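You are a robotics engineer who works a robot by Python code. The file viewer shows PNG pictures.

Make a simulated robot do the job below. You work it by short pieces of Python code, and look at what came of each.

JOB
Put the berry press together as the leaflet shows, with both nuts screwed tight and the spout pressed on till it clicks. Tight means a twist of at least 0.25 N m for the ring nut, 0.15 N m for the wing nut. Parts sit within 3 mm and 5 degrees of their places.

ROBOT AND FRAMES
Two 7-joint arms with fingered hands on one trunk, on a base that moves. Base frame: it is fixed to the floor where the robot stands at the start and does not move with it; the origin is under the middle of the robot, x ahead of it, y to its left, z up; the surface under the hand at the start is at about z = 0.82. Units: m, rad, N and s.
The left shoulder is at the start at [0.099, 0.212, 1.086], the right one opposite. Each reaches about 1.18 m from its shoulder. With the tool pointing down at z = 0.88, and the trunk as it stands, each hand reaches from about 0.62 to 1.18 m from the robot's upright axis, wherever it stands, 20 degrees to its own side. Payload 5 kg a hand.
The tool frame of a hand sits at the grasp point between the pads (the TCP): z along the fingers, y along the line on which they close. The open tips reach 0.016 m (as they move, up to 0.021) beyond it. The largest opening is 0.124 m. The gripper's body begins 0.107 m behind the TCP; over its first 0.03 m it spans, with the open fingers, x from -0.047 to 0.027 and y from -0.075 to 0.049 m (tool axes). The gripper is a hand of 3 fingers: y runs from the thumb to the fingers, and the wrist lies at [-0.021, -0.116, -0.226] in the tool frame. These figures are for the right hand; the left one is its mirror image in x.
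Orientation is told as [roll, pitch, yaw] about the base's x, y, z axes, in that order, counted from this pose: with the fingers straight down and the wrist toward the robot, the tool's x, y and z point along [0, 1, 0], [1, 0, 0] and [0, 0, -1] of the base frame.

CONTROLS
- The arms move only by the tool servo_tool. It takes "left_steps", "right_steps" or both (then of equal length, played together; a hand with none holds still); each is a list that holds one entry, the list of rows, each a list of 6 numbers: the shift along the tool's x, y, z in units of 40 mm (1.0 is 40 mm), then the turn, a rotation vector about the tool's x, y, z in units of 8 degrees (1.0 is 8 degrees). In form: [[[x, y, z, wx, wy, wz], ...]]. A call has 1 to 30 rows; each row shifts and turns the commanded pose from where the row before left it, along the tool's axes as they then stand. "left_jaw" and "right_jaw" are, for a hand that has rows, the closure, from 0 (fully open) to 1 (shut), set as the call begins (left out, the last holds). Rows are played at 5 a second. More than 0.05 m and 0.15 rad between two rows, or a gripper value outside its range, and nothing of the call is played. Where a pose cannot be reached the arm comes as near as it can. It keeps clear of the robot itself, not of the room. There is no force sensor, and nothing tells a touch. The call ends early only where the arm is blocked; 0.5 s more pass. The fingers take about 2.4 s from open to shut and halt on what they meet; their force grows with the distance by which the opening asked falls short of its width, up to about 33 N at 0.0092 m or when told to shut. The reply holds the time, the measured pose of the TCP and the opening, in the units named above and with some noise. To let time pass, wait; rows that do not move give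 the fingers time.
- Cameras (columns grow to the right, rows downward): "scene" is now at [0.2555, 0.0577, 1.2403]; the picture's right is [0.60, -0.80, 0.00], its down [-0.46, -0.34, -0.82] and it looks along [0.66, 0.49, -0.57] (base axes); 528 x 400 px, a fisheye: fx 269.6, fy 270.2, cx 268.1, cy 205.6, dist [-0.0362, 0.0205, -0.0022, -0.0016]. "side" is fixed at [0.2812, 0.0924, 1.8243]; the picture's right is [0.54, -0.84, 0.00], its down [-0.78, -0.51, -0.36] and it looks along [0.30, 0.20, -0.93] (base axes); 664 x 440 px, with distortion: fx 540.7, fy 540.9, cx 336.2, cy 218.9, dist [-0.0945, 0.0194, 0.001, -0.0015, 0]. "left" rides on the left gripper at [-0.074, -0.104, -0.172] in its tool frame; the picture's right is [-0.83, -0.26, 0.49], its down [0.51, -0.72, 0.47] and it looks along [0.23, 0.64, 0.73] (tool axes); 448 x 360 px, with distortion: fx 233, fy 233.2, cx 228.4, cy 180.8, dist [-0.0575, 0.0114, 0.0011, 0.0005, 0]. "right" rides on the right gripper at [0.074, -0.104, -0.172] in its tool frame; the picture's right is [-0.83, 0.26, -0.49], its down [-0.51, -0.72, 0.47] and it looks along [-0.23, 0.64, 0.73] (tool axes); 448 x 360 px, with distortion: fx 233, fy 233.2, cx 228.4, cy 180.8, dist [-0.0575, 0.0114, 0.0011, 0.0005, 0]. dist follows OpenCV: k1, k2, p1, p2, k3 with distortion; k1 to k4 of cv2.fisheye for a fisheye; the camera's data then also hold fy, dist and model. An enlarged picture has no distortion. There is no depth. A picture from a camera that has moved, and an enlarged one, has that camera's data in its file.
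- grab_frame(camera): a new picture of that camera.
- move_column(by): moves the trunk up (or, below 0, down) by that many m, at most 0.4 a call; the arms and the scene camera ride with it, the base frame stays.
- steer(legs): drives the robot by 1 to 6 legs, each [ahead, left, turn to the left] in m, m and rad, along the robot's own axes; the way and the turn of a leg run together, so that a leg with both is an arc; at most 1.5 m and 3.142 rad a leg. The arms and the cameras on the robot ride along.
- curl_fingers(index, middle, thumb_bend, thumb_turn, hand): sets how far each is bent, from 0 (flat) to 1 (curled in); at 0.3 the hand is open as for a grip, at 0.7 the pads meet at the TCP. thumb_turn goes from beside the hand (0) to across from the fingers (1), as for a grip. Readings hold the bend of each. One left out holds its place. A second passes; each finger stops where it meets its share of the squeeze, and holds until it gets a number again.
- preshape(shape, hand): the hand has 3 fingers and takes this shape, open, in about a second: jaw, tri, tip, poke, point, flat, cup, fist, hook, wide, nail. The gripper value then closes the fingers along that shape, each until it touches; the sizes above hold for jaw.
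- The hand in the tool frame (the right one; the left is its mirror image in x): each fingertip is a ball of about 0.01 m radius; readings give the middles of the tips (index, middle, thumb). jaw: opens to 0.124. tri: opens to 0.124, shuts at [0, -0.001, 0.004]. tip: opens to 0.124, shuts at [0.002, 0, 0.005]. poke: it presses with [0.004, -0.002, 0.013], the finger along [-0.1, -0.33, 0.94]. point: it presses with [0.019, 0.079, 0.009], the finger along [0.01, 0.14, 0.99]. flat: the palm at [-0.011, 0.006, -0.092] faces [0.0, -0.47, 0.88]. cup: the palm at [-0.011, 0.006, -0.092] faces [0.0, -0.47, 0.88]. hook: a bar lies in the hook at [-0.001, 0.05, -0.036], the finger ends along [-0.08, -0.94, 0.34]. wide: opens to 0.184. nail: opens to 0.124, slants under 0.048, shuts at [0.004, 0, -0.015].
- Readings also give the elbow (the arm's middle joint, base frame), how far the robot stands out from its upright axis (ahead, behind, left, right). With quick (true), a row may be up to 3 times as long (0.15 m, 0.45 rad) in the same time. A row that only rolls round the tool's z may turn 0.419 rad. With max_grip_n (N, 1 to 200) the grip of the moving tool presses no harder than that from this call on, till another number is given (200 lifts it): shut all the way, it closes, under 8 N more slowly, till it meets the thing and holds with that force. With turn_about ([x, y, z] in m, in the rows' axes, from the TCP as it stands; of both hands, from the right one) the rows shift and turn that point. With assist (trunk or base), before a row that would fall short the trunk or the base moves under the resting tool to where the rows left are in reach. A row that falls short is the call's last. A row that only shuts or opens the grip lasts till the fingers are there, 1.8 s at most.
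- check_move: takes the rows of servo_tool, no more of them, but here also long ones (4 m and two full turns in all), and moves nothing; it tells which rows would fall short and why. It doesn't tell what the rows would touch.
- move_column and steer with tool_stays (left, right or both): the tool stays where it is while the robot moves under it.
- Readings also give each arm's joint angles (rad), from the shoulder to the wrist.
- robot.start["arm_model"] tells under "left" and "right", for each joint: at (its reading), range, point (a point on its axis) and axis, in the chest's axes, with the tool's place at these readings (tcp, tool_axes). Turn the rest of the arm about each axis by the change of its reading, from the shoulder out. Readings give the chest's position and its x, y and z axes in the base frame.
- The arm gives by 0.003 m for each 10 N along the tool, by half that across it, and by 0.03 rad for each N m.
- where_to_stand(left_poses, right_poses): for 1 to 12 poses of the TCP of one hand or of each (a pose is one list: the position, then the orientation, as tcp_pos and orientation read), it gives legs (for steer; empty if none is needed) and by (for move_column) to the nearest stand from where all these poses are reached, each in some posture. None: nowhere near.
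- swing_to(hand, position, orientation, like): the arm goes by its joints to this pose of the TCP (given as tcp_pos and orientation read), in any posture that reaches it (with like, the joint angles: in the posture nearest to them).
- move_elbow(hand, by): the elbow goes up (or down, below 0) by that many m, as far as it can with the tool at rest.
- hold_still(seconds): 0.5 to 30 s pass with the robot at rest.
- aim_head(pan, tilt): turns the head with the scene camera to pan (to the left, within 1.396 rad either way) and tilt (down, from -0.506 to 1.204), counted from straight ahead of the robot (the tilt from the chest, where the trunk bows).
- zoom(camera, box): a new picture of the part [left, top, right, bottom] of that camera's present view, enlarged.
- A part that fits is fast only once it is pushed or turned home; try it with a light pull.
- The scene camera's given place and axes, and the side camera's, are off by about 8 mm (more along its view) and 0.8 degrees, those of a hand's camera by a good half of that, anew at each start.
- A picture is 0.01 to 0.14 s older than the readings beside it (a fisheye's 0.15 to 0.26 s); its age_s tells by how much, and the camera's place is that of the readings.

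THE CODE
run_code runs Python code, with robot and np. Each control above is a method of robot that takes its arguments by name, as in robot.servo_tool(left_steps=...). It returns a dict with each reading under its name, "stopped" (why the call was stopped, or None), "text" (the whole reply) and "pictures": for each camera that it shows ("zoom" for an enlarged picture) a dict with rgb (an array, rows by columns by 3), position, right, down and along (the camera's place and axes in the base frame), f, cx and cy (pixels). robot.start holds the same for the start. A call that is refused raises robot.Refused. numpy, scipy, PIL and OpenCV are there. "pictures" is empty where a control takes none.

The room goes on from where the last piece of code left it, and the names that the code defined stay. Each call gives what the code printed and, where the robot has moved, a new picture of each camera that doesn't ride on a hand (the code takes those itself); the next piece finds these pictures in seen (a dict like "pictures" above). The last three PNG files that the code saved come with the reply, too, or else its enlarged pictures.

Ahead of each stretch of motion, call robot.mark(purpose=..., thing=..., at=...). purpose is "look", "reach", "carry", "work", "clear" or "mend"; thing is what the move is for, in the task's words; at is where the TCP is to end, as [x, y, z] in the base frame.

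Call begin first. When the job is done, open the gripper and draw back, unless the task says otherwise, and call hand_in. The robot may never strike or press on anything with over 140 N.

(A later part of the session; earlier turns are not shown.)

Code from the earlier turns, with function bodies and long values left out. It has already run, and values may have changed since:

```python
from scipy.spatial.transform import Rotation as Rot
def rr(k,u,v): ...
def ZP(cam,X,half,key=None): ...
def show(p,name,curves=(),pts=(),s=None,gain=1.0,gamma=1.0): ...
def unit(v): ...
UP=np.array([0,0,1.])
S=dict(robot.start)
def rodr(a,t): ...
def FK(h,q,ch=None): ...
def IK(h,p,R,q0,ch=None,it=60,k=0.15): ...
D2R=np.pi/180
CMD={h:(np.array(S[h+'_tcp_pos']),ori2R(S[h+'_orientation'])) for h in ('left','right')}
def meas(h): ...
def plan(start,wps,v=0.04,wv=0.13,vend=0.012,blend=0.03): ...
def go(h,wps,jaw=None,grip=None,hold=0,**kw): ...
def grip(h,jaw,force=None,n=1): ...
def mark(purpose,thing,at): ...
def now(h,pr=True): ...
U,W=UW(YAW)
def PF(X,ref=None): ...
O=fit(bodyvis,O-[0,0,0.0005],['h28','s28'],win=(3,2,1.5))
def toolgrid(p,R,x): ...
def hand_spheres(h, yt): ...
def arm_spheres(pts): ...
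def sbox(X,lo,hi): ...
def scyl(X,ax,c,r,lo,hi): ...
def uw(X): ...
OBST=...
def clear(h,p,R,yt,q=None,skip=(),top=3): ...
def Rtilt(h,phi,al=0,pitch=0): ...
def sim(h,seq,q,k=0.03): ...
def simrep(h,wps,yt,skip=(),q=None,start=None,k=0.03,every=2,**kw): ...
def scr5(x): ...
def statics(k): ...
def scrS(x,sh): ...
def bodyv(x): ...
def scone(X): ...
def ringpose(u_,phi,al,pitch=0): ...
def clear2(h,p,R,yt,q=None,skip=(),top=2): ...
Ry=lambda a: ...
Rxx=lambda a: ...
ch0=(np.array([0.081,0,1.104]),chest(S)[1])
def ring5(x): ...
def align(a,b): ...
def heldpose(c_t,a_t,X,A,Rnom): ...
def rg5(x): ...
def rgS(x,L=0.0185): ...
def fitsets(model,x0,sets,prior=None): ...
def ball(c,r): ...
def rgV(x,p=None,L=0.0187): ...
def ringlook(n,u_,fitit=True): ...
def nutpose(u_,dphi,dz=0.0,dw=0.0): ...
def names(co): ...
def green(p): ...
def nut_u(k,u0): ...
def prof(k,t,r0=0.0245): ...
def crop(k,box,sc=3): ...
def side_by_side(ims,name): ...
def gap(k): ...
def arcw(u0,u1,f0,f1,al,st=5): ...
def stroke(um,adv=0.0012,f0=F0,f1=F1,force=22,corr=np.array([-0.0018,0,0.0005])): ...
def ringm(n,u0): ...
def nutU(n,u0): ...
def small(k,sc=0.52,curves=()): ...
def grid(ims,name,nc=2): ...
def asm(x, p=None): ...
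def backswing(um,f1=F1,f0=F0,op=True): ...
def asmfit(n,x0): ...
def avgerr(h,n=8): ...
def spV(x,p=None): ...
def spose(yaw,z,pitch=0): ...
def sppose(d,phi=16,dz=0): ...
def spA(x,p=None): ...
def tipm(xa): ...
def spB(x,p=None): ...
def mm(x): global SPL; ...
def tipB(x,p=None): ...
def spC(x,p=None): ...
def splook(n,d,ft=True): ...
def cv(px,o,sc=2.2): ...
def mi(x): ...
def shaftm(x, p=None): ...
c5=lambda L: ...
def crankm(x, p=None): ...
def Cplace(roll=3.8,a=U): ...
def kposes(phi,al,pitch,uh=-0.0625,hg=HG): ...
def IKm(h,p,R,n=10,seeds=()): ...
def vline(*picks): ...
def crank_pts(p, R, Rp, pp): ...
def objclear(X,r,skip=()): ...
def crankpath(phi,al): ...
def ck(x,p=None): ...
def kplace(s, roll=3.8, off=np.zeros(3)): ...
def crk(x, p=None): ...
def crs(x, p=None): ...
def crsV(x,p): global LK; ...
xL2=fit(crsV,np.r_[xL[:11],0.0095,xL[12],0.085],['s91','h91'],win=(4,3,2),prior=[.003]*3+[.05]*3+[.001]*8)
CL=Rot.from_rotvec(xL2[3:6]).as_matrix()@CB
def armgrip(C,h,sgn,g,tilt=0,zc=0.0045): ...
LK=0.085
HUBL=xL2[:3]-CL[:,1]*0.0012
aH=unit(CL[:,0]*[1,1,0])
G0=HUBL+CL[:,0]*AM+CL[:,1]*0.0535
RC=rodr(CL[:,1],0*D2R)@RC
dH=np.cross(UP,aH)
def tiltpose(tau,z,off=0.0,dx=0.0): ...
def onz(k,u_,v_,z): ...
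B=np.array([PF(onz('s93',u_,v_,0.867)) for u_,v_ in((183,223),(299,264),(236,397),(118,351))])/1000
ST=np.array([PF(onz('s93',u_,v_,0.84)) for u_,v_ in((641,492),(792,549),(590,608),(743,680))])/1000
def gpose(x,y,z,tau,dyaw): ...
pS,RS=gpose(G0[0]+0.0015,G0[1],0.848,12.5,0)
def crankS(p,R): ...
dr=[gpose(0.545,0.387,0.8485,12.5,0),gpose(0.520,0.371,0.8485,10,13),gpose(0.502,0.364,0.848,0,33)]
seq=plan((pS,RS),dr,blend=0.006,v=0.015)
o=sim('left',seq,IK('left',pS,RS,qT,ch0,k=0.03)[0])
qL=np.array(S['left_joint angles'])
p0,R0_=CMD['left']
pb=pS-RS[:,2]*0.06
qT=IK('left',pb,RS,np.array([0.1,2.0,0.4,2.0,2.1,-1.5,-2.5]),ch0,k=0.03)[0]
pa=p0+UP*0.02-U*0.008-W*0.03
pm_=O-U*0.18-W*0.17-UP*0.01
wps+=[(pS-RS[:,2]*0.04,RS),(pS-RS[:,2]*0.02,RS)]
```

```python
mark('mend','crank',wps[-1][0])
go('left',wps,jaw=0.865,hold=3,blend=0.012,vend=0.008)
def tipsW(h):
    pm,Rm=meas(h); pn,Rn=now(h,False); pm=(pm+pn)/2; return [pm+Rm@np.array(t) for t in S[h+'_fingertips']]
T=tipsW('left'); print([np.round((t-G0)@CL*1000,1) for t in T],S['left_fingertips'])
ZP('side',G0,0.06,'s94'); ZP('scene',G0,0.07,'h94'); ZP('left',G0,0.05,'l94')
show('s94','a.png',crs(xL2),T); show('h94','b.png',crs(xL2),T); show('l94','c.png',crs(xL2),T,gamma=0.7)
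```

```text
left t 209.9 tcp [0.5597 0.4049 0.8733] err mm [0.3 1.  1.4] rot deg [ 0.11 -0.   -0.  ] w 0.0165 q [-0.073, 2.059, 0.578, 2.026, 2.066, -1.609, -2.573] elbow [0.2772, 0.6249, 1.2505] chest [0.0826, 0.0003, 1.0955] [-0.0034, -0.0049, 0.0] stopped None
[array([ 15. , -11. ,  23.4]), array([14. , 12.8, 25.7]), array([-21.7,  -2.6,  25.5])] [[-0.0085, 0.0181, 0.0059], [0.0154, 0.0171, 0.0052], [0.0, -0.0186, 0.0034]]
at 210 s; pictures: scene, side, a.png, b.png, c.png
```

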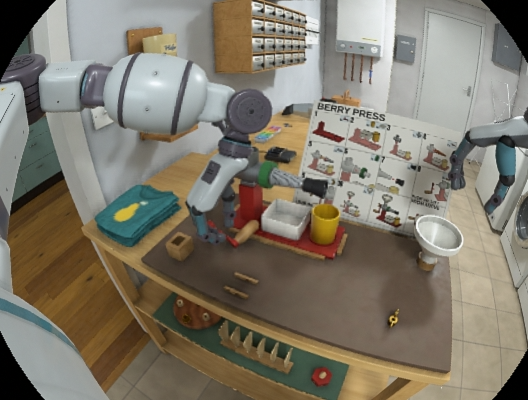

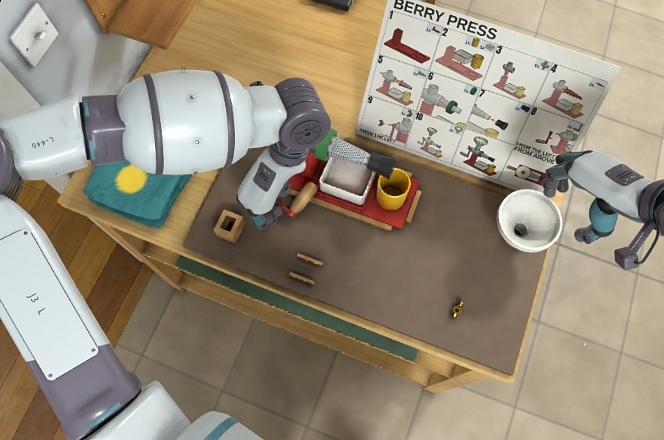

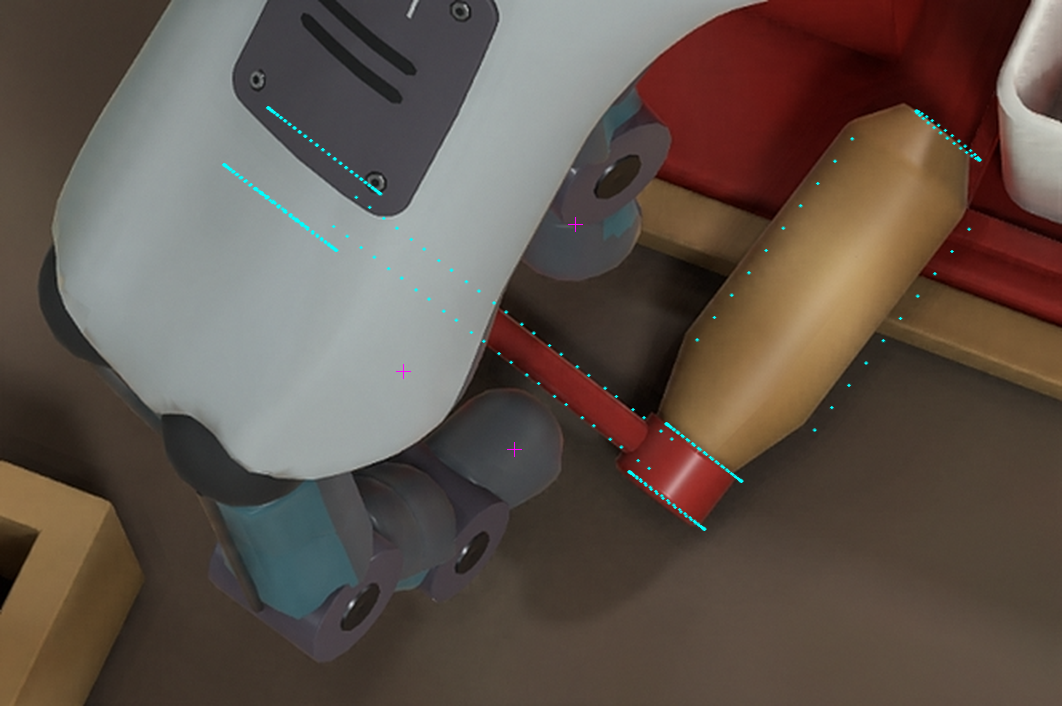

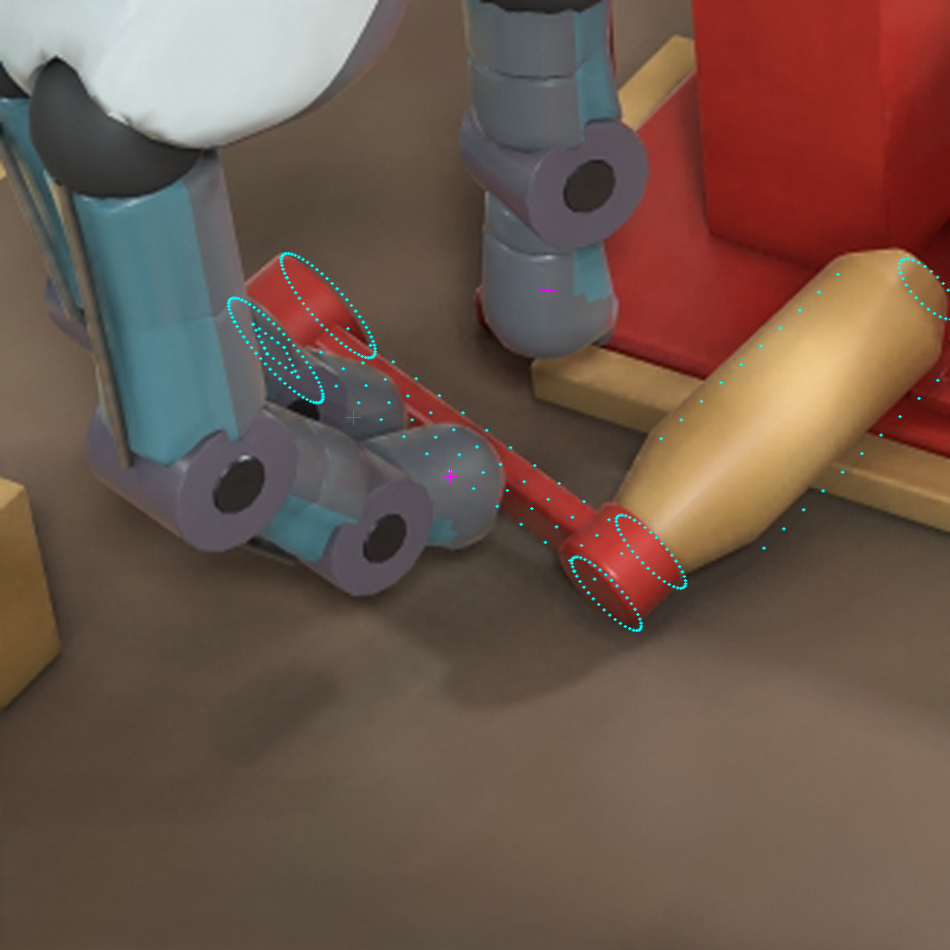

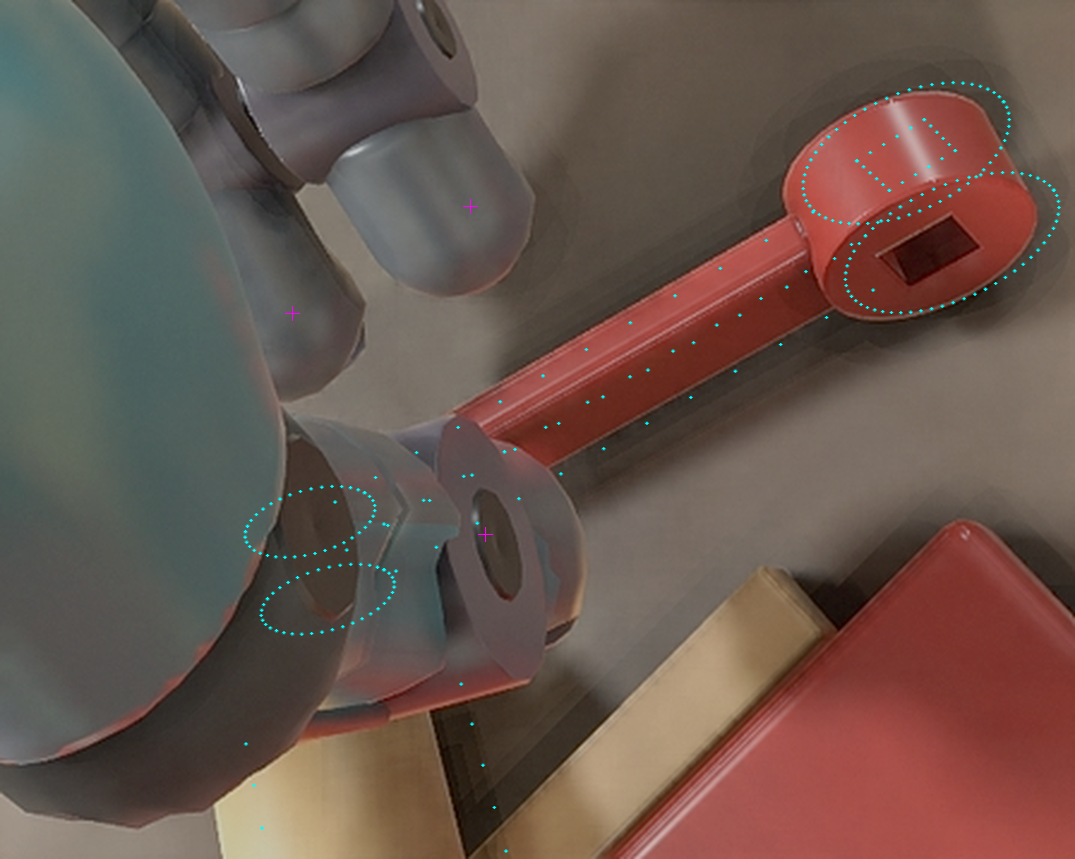

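```python
pS2=pS+aH*0.0012+dH*0.001-UP*0.001
mark('mend','crank',pS2)
go('left',[(pS2,RS)],hold=1,v=0.008,vend=0.004)
grip('left',1,8)
T=tipsW('left'); print([np.round((t-G0)@CL*1000,1) for t in T])
ZP('side',G0,0.06,'s95'); ZP('scene',G0,0.07,'h95'); ZP('left',G0,0.05,'l95')
show('s95','a.png',crs(xL2),T); show('h95','b.png',crs(xL2),T); show('l95','c.png',crs(xL2),T,gamma=0.7)
```

```text
left t 211.2 tcp [0.5624 0.4026 0.8561] err mm [0.  0.1 4.7] rot deg [0.41 0.14 0.06] w 0.0156 q [-0.11, 2.072, 0.572, 2.023, 2.049, -1.574, -2.569] elbow [0.287, 0.6229, 1.249] chest [0.0822, 0.0001, 1.0955] [-0.0034, -0.0049, 0.0] stopped None
left t 212.5 tcp [0.5629 0.403  0.8533] err mm [0.5 0.5 1.9] rot deg [0.4  0.02 0.  ] w 0.003 q [-0.112, 2.072, 0.572, 2.025, 2.047, -1.571, -2.571] elbow [0.287, 0.6229, 1.249] chest [0.0823, 0.0001, 1.0955] [-0.0034, -0.0049, 0.0] stopped None
tips [[-0.0092, 0.0088, 0.0055], [0.0151, 0.0111, 0.0047], [0.0004, -0.0127, 0.003]] [0.7, 0.69, 0.69, 1.0]
[array([ 7.1, -8.7,  3.1]), array([ 9.4, 15.5,  5.5]), array([-14.4,   0.8,   5.6])]
at 213 s; pictures: scene, side, a.png, b.png, c.png
```

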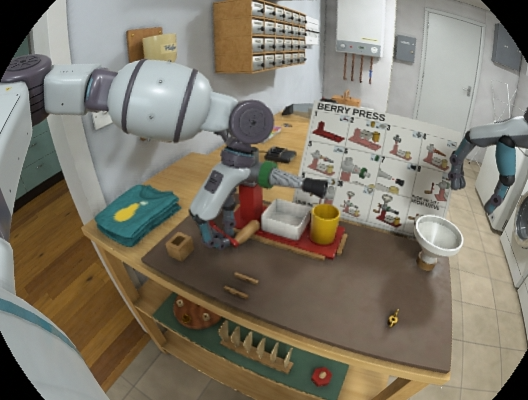

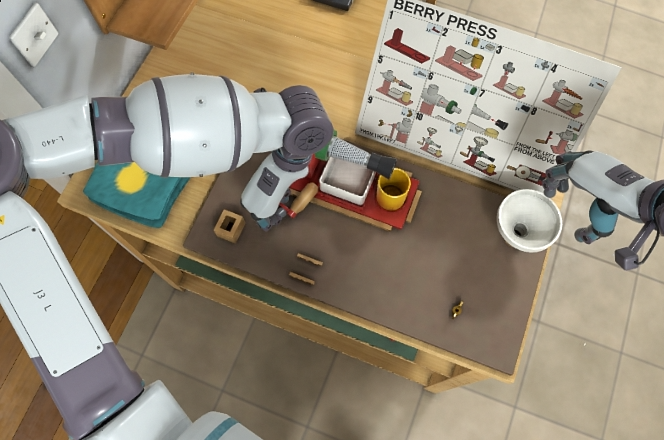

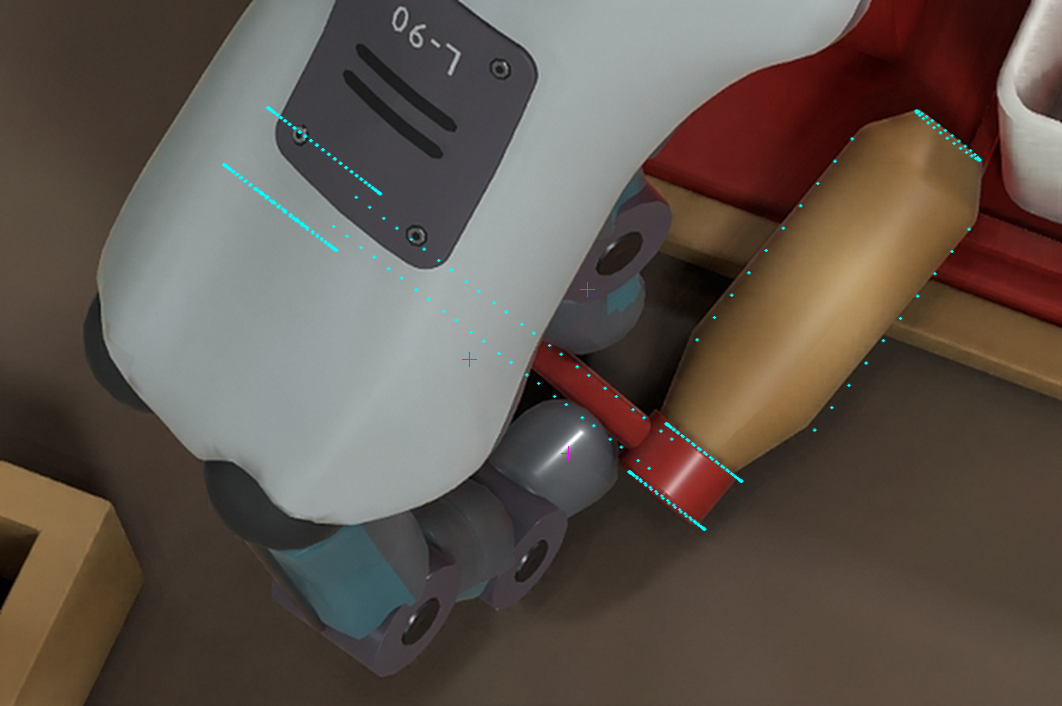

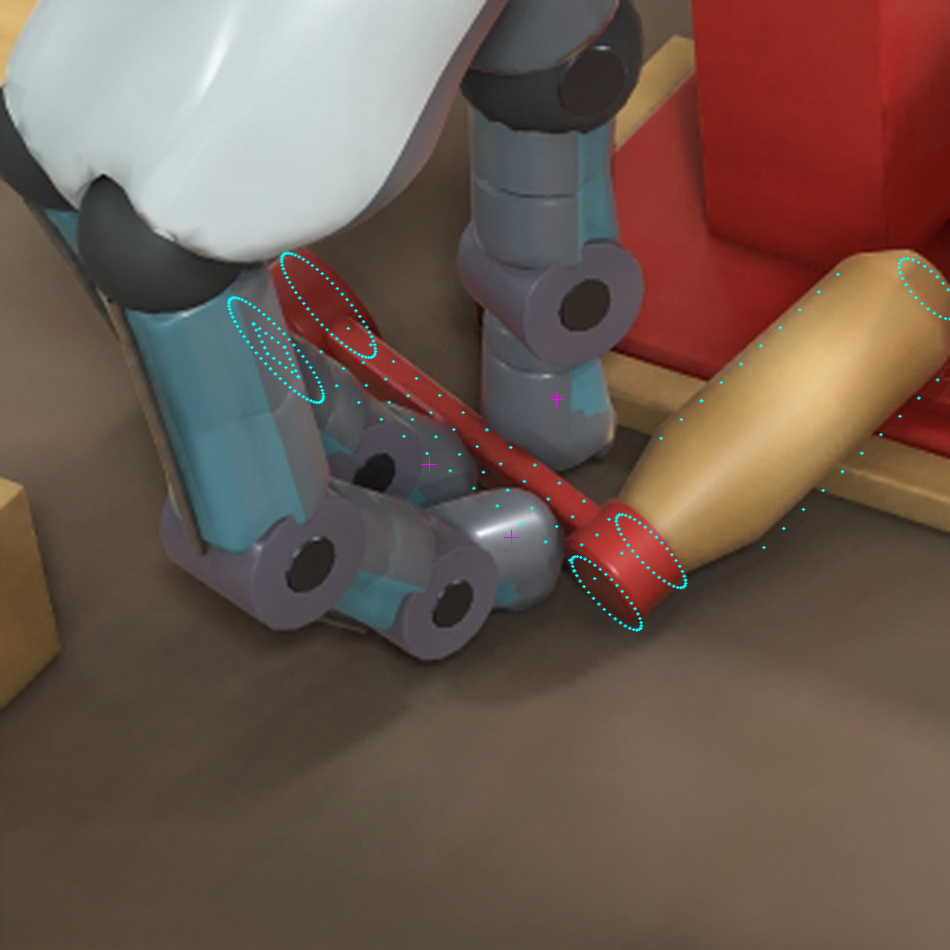

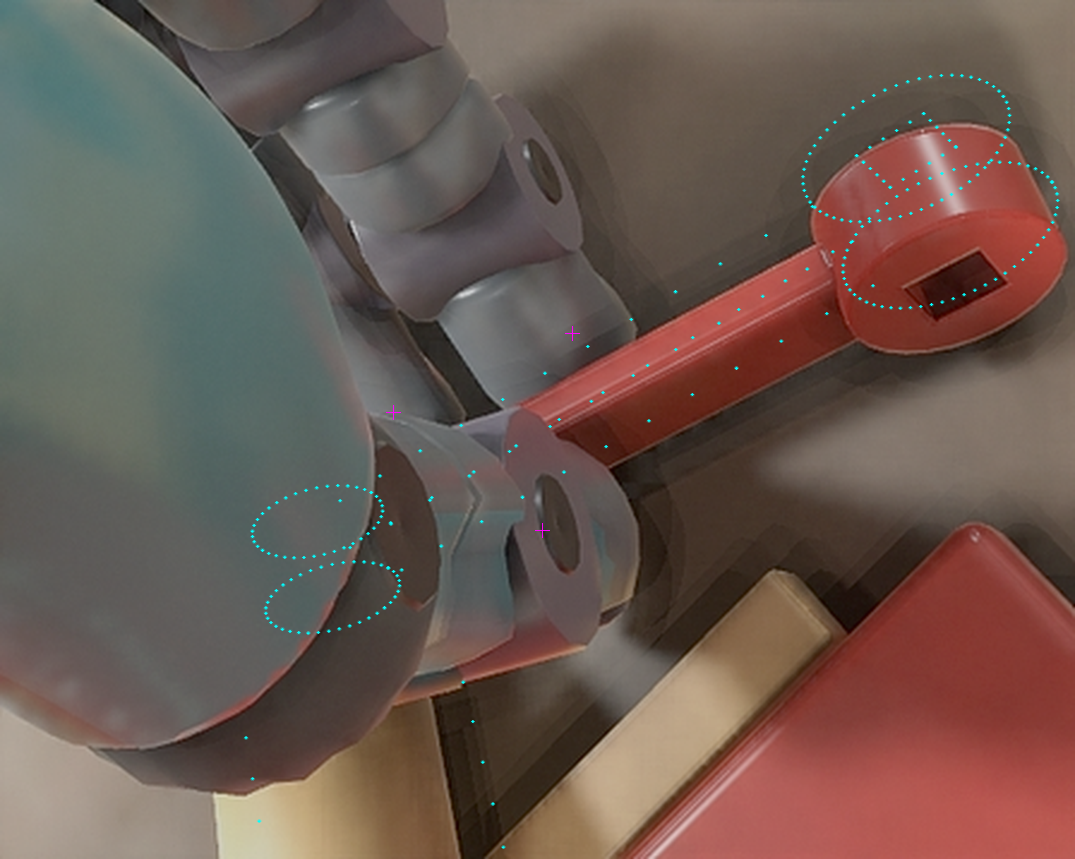

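```python
dr=[gpose(0.545,0.387,0.848,12.5,0),gpose(0.520,0.371,0.848,10,13),gpose(0.503,0.364,0.8475,0,32)]
mark('mend','crank',dr[-1][0])
go('left',dr,hold=3,v=0.014,wv=0.09,vend=0.006,blend=0.006)
p,R=CMD['left']; Q=R@RS.T
CB=Q@CL; hg=p+Q@(HUBL-CL[:,0]*0.002-pS2)
xg=np.r_[hg,0,0,0,0.012,0.0035,0.0085,0.006,0.0115,0.0085,0.0015]; LK=0.0845
G1=p+R[:,2]*0.0045
T=tipsW('left'); print(S['left_fingertips'])
ZP('side',G1,0.07,'s96'); ZP('scene',G1,0.08,'h96'); ZP('left',G1-CB[:,1]*0.02,0.05,'l96')
show('s96','a.png',crs(xg),T); show('h96','b.png',crs(xg),T); show('l96','c.png',crs(xg),T,gamma=0.7)
```

```text
left t 215.0 tcp [0.5054 0.3632 0.8537] err mm [ 2.4 -0.8  1.7] rot deg [0.05 0.15 0.01] w 0.0035 q [-0.113, 2.032, 0.539, 2.023, 2.354, -1.513, -2.126] elbow [0.279, 0.6345, 1.2309] chest [0.0825, 0.0003, 1.0955] [-0.0034, -0.0049, 0.0] stopped None
[[-0.0092, 0.0088, 0.0055], [0.0161, 0.0115, 0.0042], [0.0, -0.0118, 0.0028]]
at 215 s; pictures: scene, side, a.png, b.png, c.png
```

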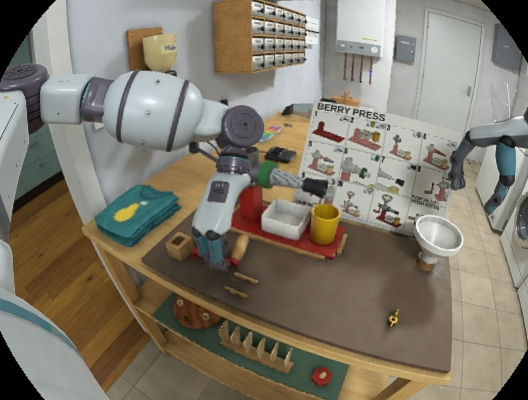

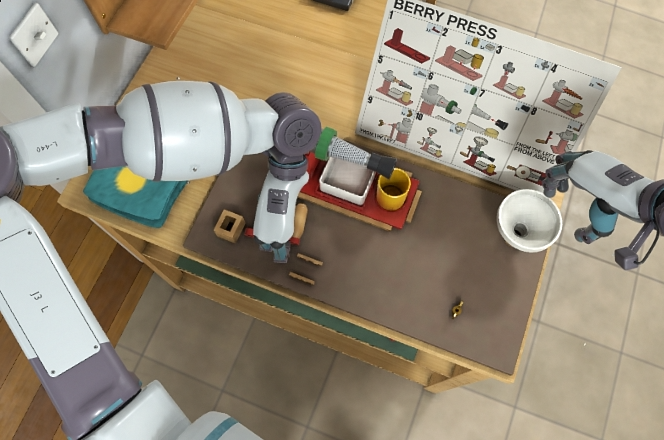

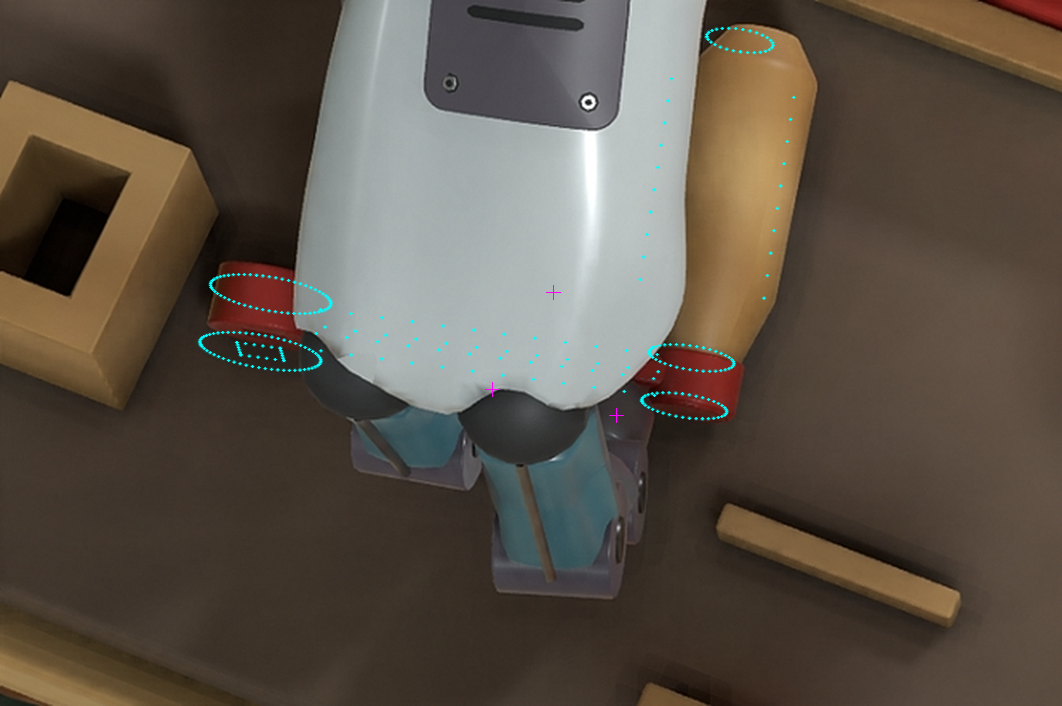

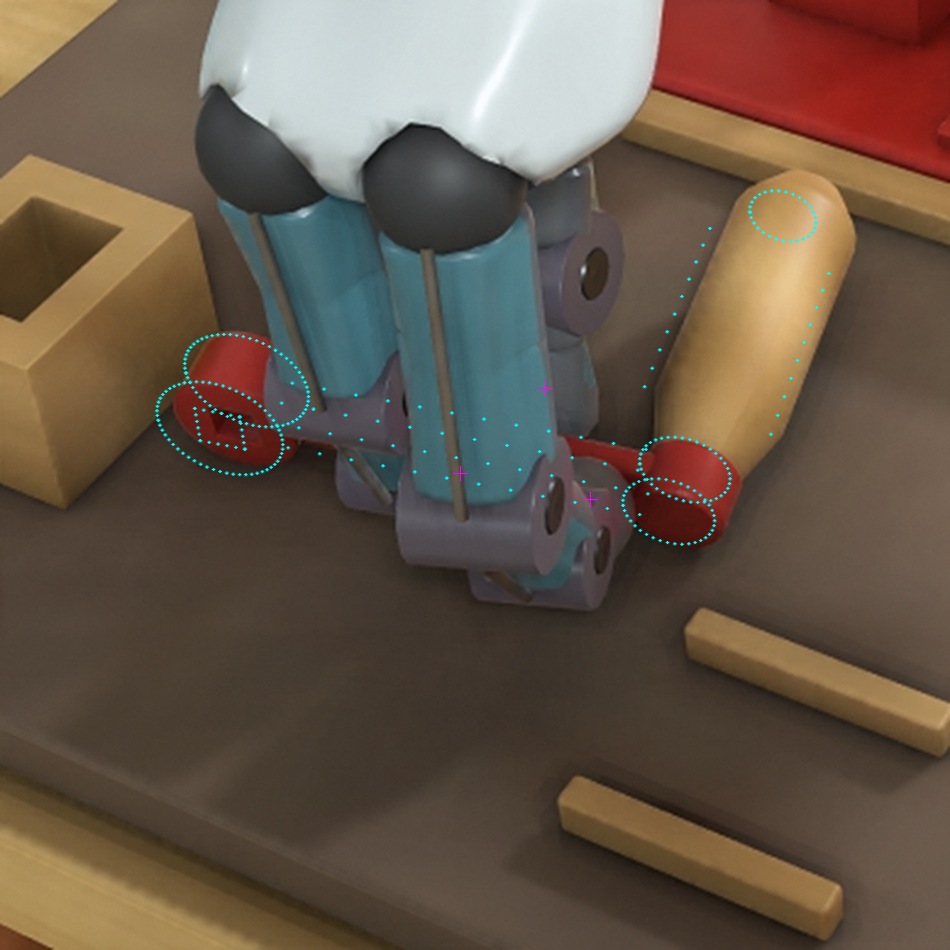

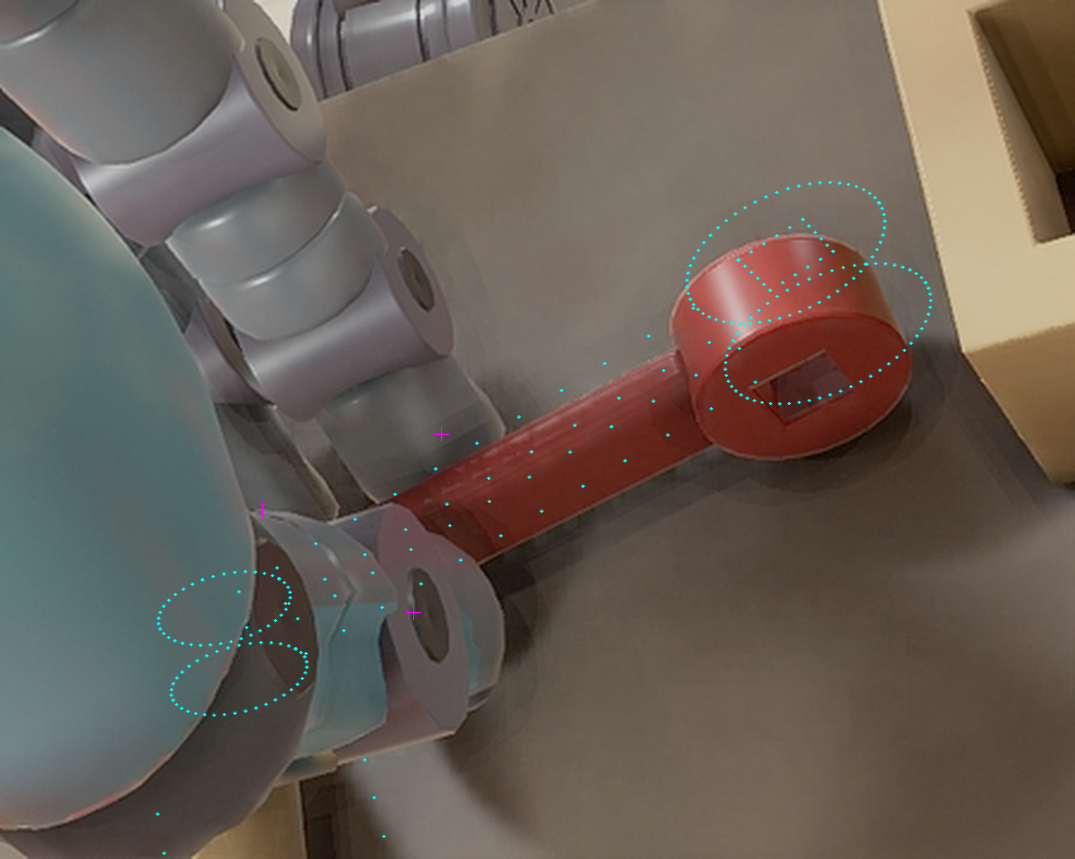

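```python
SHP=np.array([0.012,0.0035,0.0085,0.006,0.0115,0.0087,0.0015])
def cr6(x,p=None): return crs(np.r_[x[:6],SHP])
sets=[('s96',0,[(224,262),(260,263),(293,270)]),('s96',1,[(212,322),(250,325),(295,331),(209,330)]),('s96',5,[(660,395),(700,395),(735,408),(725,419)]),('s96',4,[(743,364)]),('s96',[10,11],[(816,90),(797,190),(776,300)]),('s96',3,[(745,24),(790,34)]),
('h96',1,[(175,405),(185,388),(220,385),(260,398),(200,447),(250,464),(290,455)]),('h96',0,[(205,345),(240,332),(268,337)]),('h96',5,[(635,510),(660,485),(700,493),(725,520),(700,543),(655,532)]),('h96',[10,11],[(657,385),(700,290),(736,210),(855,245),(820,340),(787,430)])]
for LK in (0.083,0.084,0.085):
    xg2=fitsets(cr6,xg[:6]+np.r_[-CB[:,0]*0.003+CB[:,1]*0.002,0,0,0],sets)
LK=0.084; xg2=fitsets(cr6,xg2,sets)
CG=Rot.from_rotvec(xg2[3:6]).as_matrix()@CB; print(np.round(CG.T,3))
print([np.round((t-xg2[:3]-CG[:,0]*0.006)@CG*1000,1) for t in T])
show('s96','a.png',cr6(xg2),T); show('h96','b.png',cr6(xg2),T)
```

```text
fit [ 0.4901  0.414   0.8476  0.0286 -0.0844 -0.0424] res [10.5  2.7  0.2  9.5 -0.4  1.  10.7  0.2  4.4  3.1  2.1 -1.1  4.   1.5  1.8 -1.7 -0.5  7.6  4.  -3.3 -5.   8.3  1.  -8.1  7.5 -1.  -2.7 -1.9 -1.3  1.8  1.6
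 -1.5 -0.8  3.   3.6  6.9 14.2  2.3  2.9]
fit [ 0.4899  0.4149  0.8473  0.0251 -0.0882 -0.0444] res [ 6.8  2.1  0.2  5.5 -0.9  1.2  6.6  0.2  4.5  3.   2.1 -1.2  3.5  0.9 -1.7 -1.8 -0.9  3.5  1.1 -3.  -3.   6.1  0.3 -5.8  3.7 -1.2 -1.6 -1.6 -1.2  1.9  1.4
 -1.6 -0.6  3.2  3.2  6.2 13.7  1.8  2.5]
fit [ 0.4898  0.4159  0.8467  0.0201 -0.0936 -0.047 ] res [ 3.7  1.4 -0.   2.2 -1.5  1.1  4.   0.   4.3  2.6  2.3 -1.8  2.7 -0.1 -2.2 -2.1 -1.8  0.4 -0.4 -2.  -0.8  4.1 -0.4 -3.9  1.  -0.7  0.  -0.8 -1.   1.7  0.8
 -1.7 -0.1 -3.7  2.2  4.8 12.9  0.9  1.7]
fit [ 0.4899  0.4149  0.8473  0.0251 -0.0882 -0.0444] res [ 6.8  2.1  0.2  5.5 -0.9  1.2  6.6  0.2  4.5  3.   2.1 -1.2  3.5  0.9 -1.7 -1.8 -0.9  3.5  1.1 -3.  -3.   6.1  0.3 -5.8  3.7 -1.2 -1.6 -1.6 -1.2  1.9  1.4
 -1.6 -0.6  3.2  3.2  6.2 13.7  1.8  2.5]
[[-0.912 -0.393 -0.118]
 [ 0.401 -0.914 -0.057]
 [-0.086 -0.1    0.991]]
[array([ 9.7, 44.8,  4.8]), array([11.1, 70.1,  7.7]), array([-11.5,  53.1,   5.4])]
at 215 s; pictures: a.png, b.png
```

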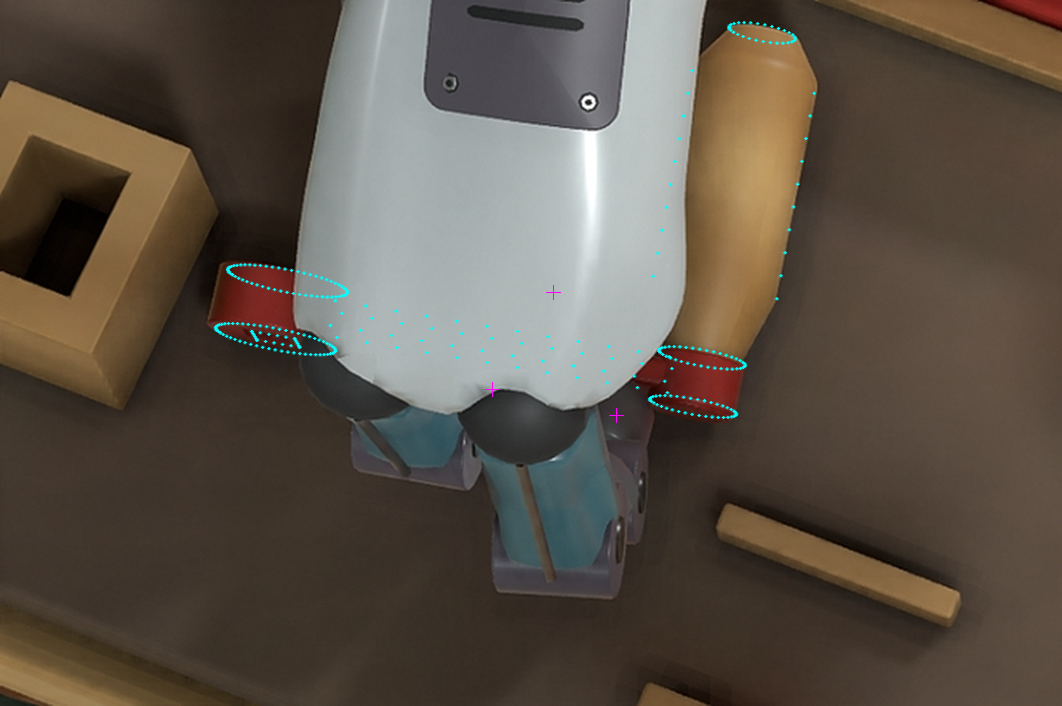

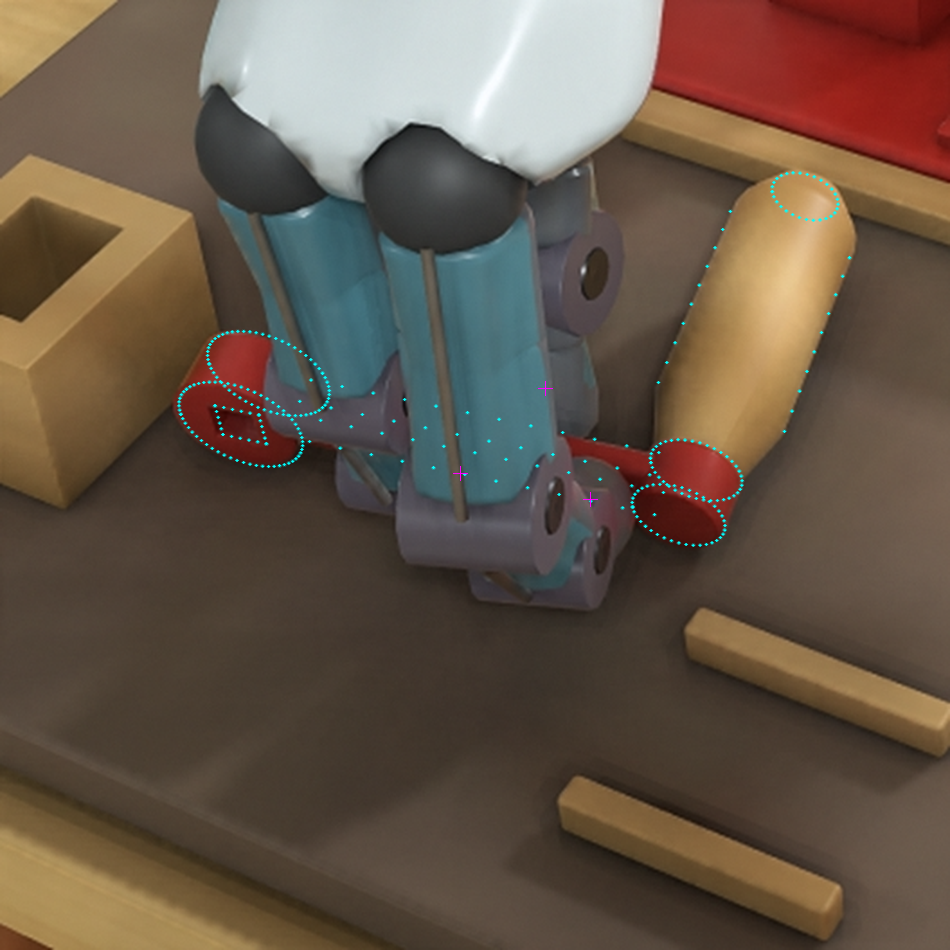

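```python
LK=0.086
p,R=CMD['left']; dG=unit(CG[:,1]*[1,1,0])
p2=p-UP*0.0045-dG*0.0012; R2=rodr(UP,-2*D2R)@R
mark('mend','crank',p2)
grip('left',0.895)
go('left',[(p2,R2)],hold=2,v=0.004,vend=0.003)
grip('left',1,14)
T=tipsW('left')
ZP('side',G1,0.07,'s97'); ZP('scene',G1,0.08,'h97'); ZP('left',G1-CB[:,1]*0.02,0.05,'l97')
xg3=xg2.copy(); xg3[:3]-=CG[:,1]*0.0015
show('s97','a.png',cr6(xg3),T); show('h97','b.png',cr6(xg3),T); show('l97','c.png',[],T,gamma=0.6); print(np.round(T,4))
```

```text
left t 216.4 tcp [0.5039 0.3623 0.8523] err mm [ 0.9 -1.7  0.3] rot deg [-0.02  0.05 -0.1 ] w 0.0126 q [-0.115, 2.032, 0.538, 2.023, 2.354, -1.513, -2.128] elbow [0.279, 0.6345, 1.2309] chest [0.0826, 0.0003, 1.0954] [-0.0034, -0.0049, 0.0] stopped None
tips [[-0.0092, 0.0154, 0.0057], [0.0164, 0.0163, 0.0049], [-0.0005, -0.0168, 0.0032]] [0.66, 0.66, 0.66, 1.0]
left t 217.2 tcp [0.5037 0.3626 0.8516] err mm [ 1.2 -2.5  4.1] rot deg [ 0.02 -0.05 -0.28] w 0.0139 q [-0.119, 2.037, 0.541, 2.025, 2.342, -1.522, -2.154] elbow [0.2799, 0.6322, 1.2344] chest [0.0822, -0.0002, 1.0955] [-0.0034, -0.0049, 0.0] stopped None
left t 217.9 tcp [0.5048 0.3643 0.8528] err mm [ 2.3 -0.8  5.3] rot deg [ 0.14 -0.31 -0.17] w 0.0008 q [-0.117, 2.037, 0.541, 2.026, 2.339, -1.522, -2.152] elbow [0.2772, 0.631, 1.2339] chest [0.0822, -0.0, 1.0955] [-0.0034, -0.0049, 0.0] stopped None
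tips [[-0.0088, 0.0098, 0.0053], [0.0159, 0.0089, 0.0052], [0.0, -0.0161, 0.0035]] [0.7, 0.7, 0.68, 1.0]
[[0.4924 0.3683 0.8474]
 [0.5031 0.3461 0.8475]
 [0.5196 0.3707 0.8493]]
at 218 s; pictures: scene, side, a.png, b.png, c.png
```

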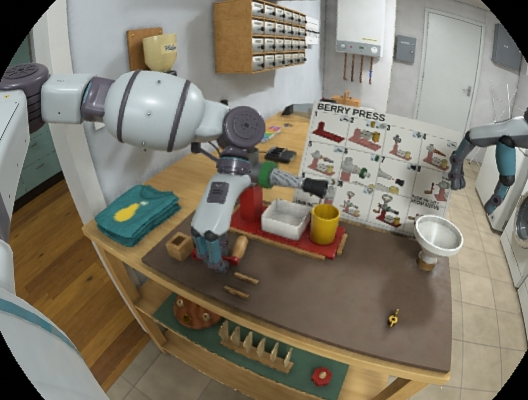

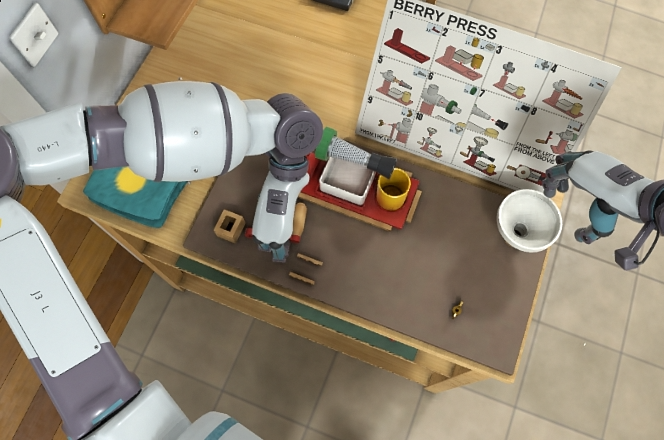

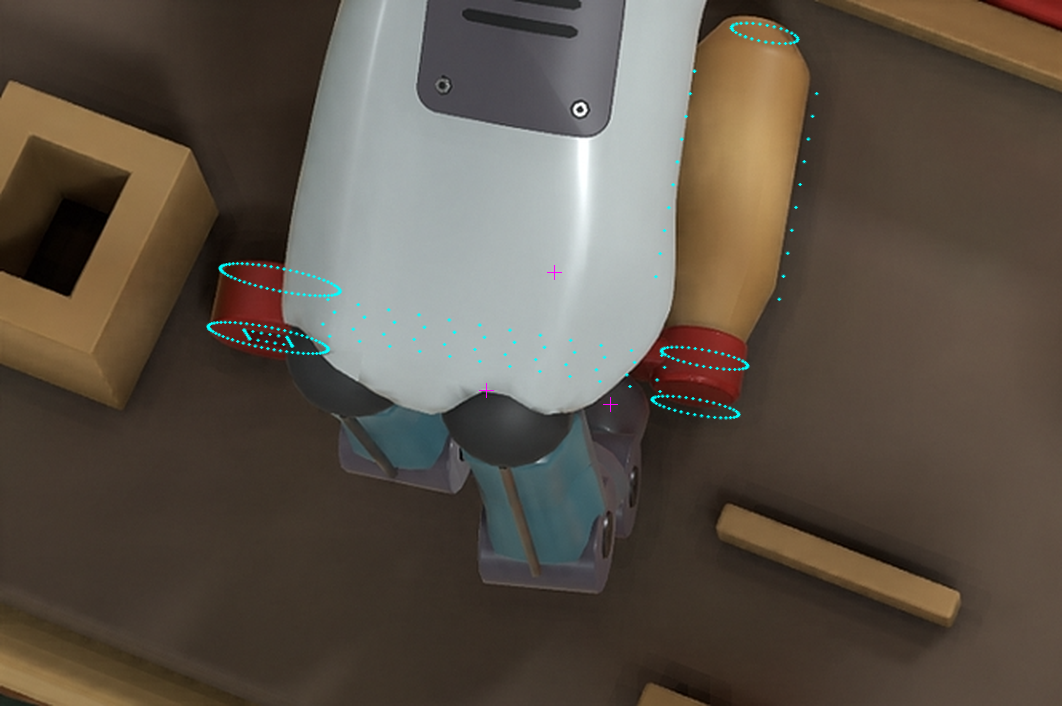

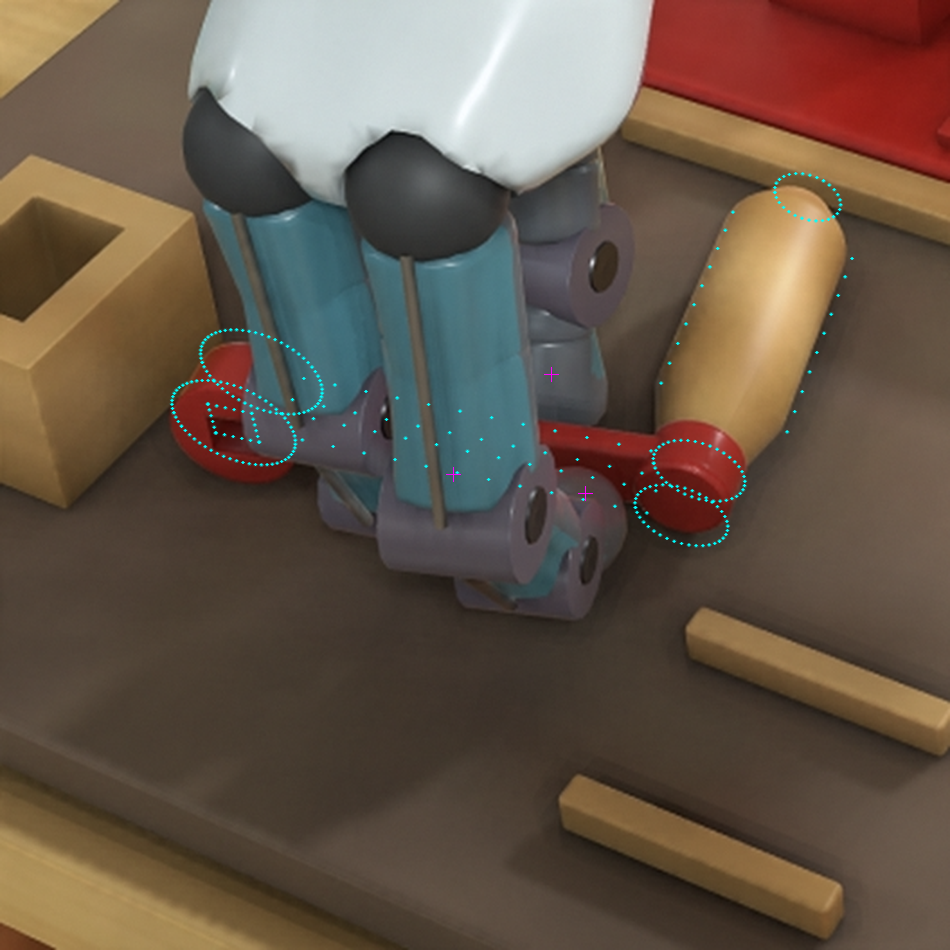

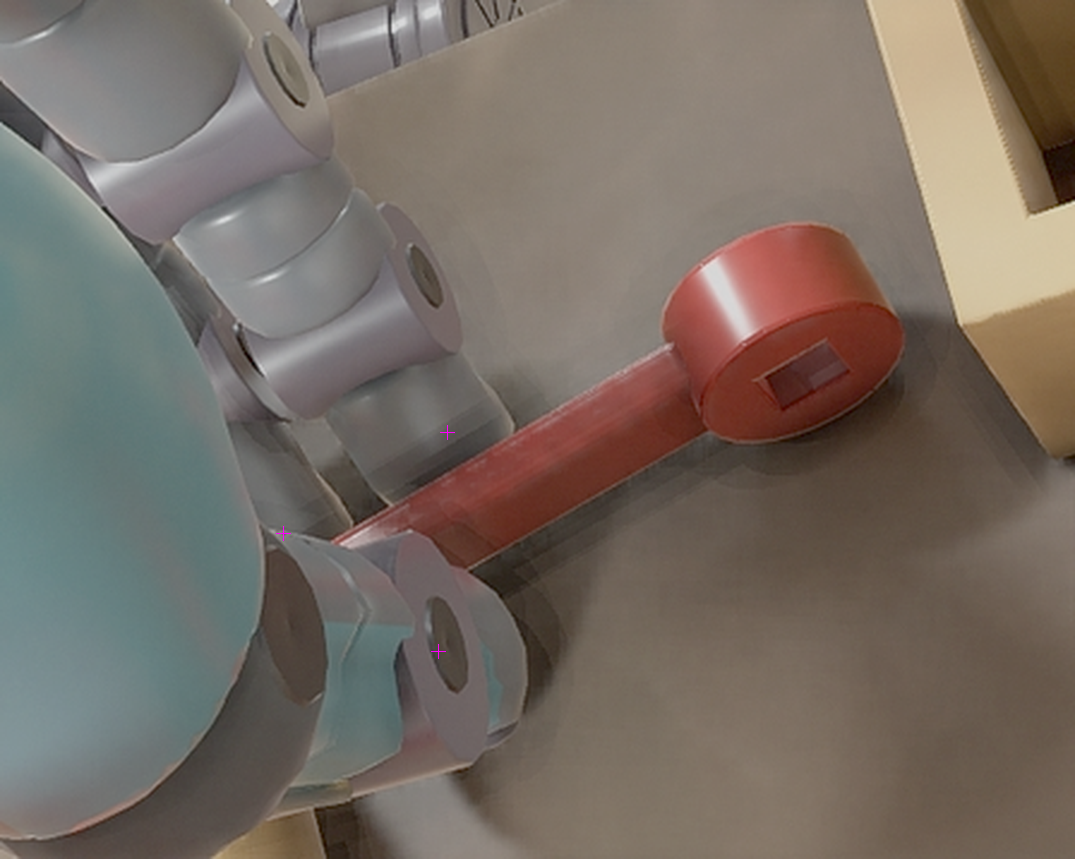

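```python
p,R=CMD['left']
go('left',[(p+UP*0.0037,R)],jaw=1,grip=16,hold=4,v=0.003,vend=0.003)
T=tipsW('left'); print(S['left_fingertips'],np.round(T,4))
ZP('side',G1,0.07,'s98'); ZP('scene',G1,0.08,'h98'); ZP('left',G1-CB[:,1]*0.02,0.05,'l98')
show('s98','a.png',[],T); show('h98','b.png',[],T); show('l98','c.png',[],T,gamma=0.6)
```

```text
left t 219.3 tcp [0.502  0.3642 0.8532] err mm [-0.5 -0.9  2. ] rot deg [-0.02  0.05 -0.17] w 0.0 q [-0.117, 2.033, 0.541, 2.025, 2.344, -1.527, -2.154] elbow [0.28, 0.6314, 1.2335] chest [0.0826, 0.0003, 1.0954] [-0.0034, -0.0049, 0.0] stopped None
[[-0.0084, 0.0072, 0.0056], [0.0148, 0.0077, 0.0047], [-0.0006, -0.0136, 0.003]] [[0.4921 0.369  0.8471]
 [0.5009 0.3475 0.848 ]
 [0.5143 0.3701 0.8496]]
at 219 s; pictures: scene, side, a.png, b.png, c.png
```

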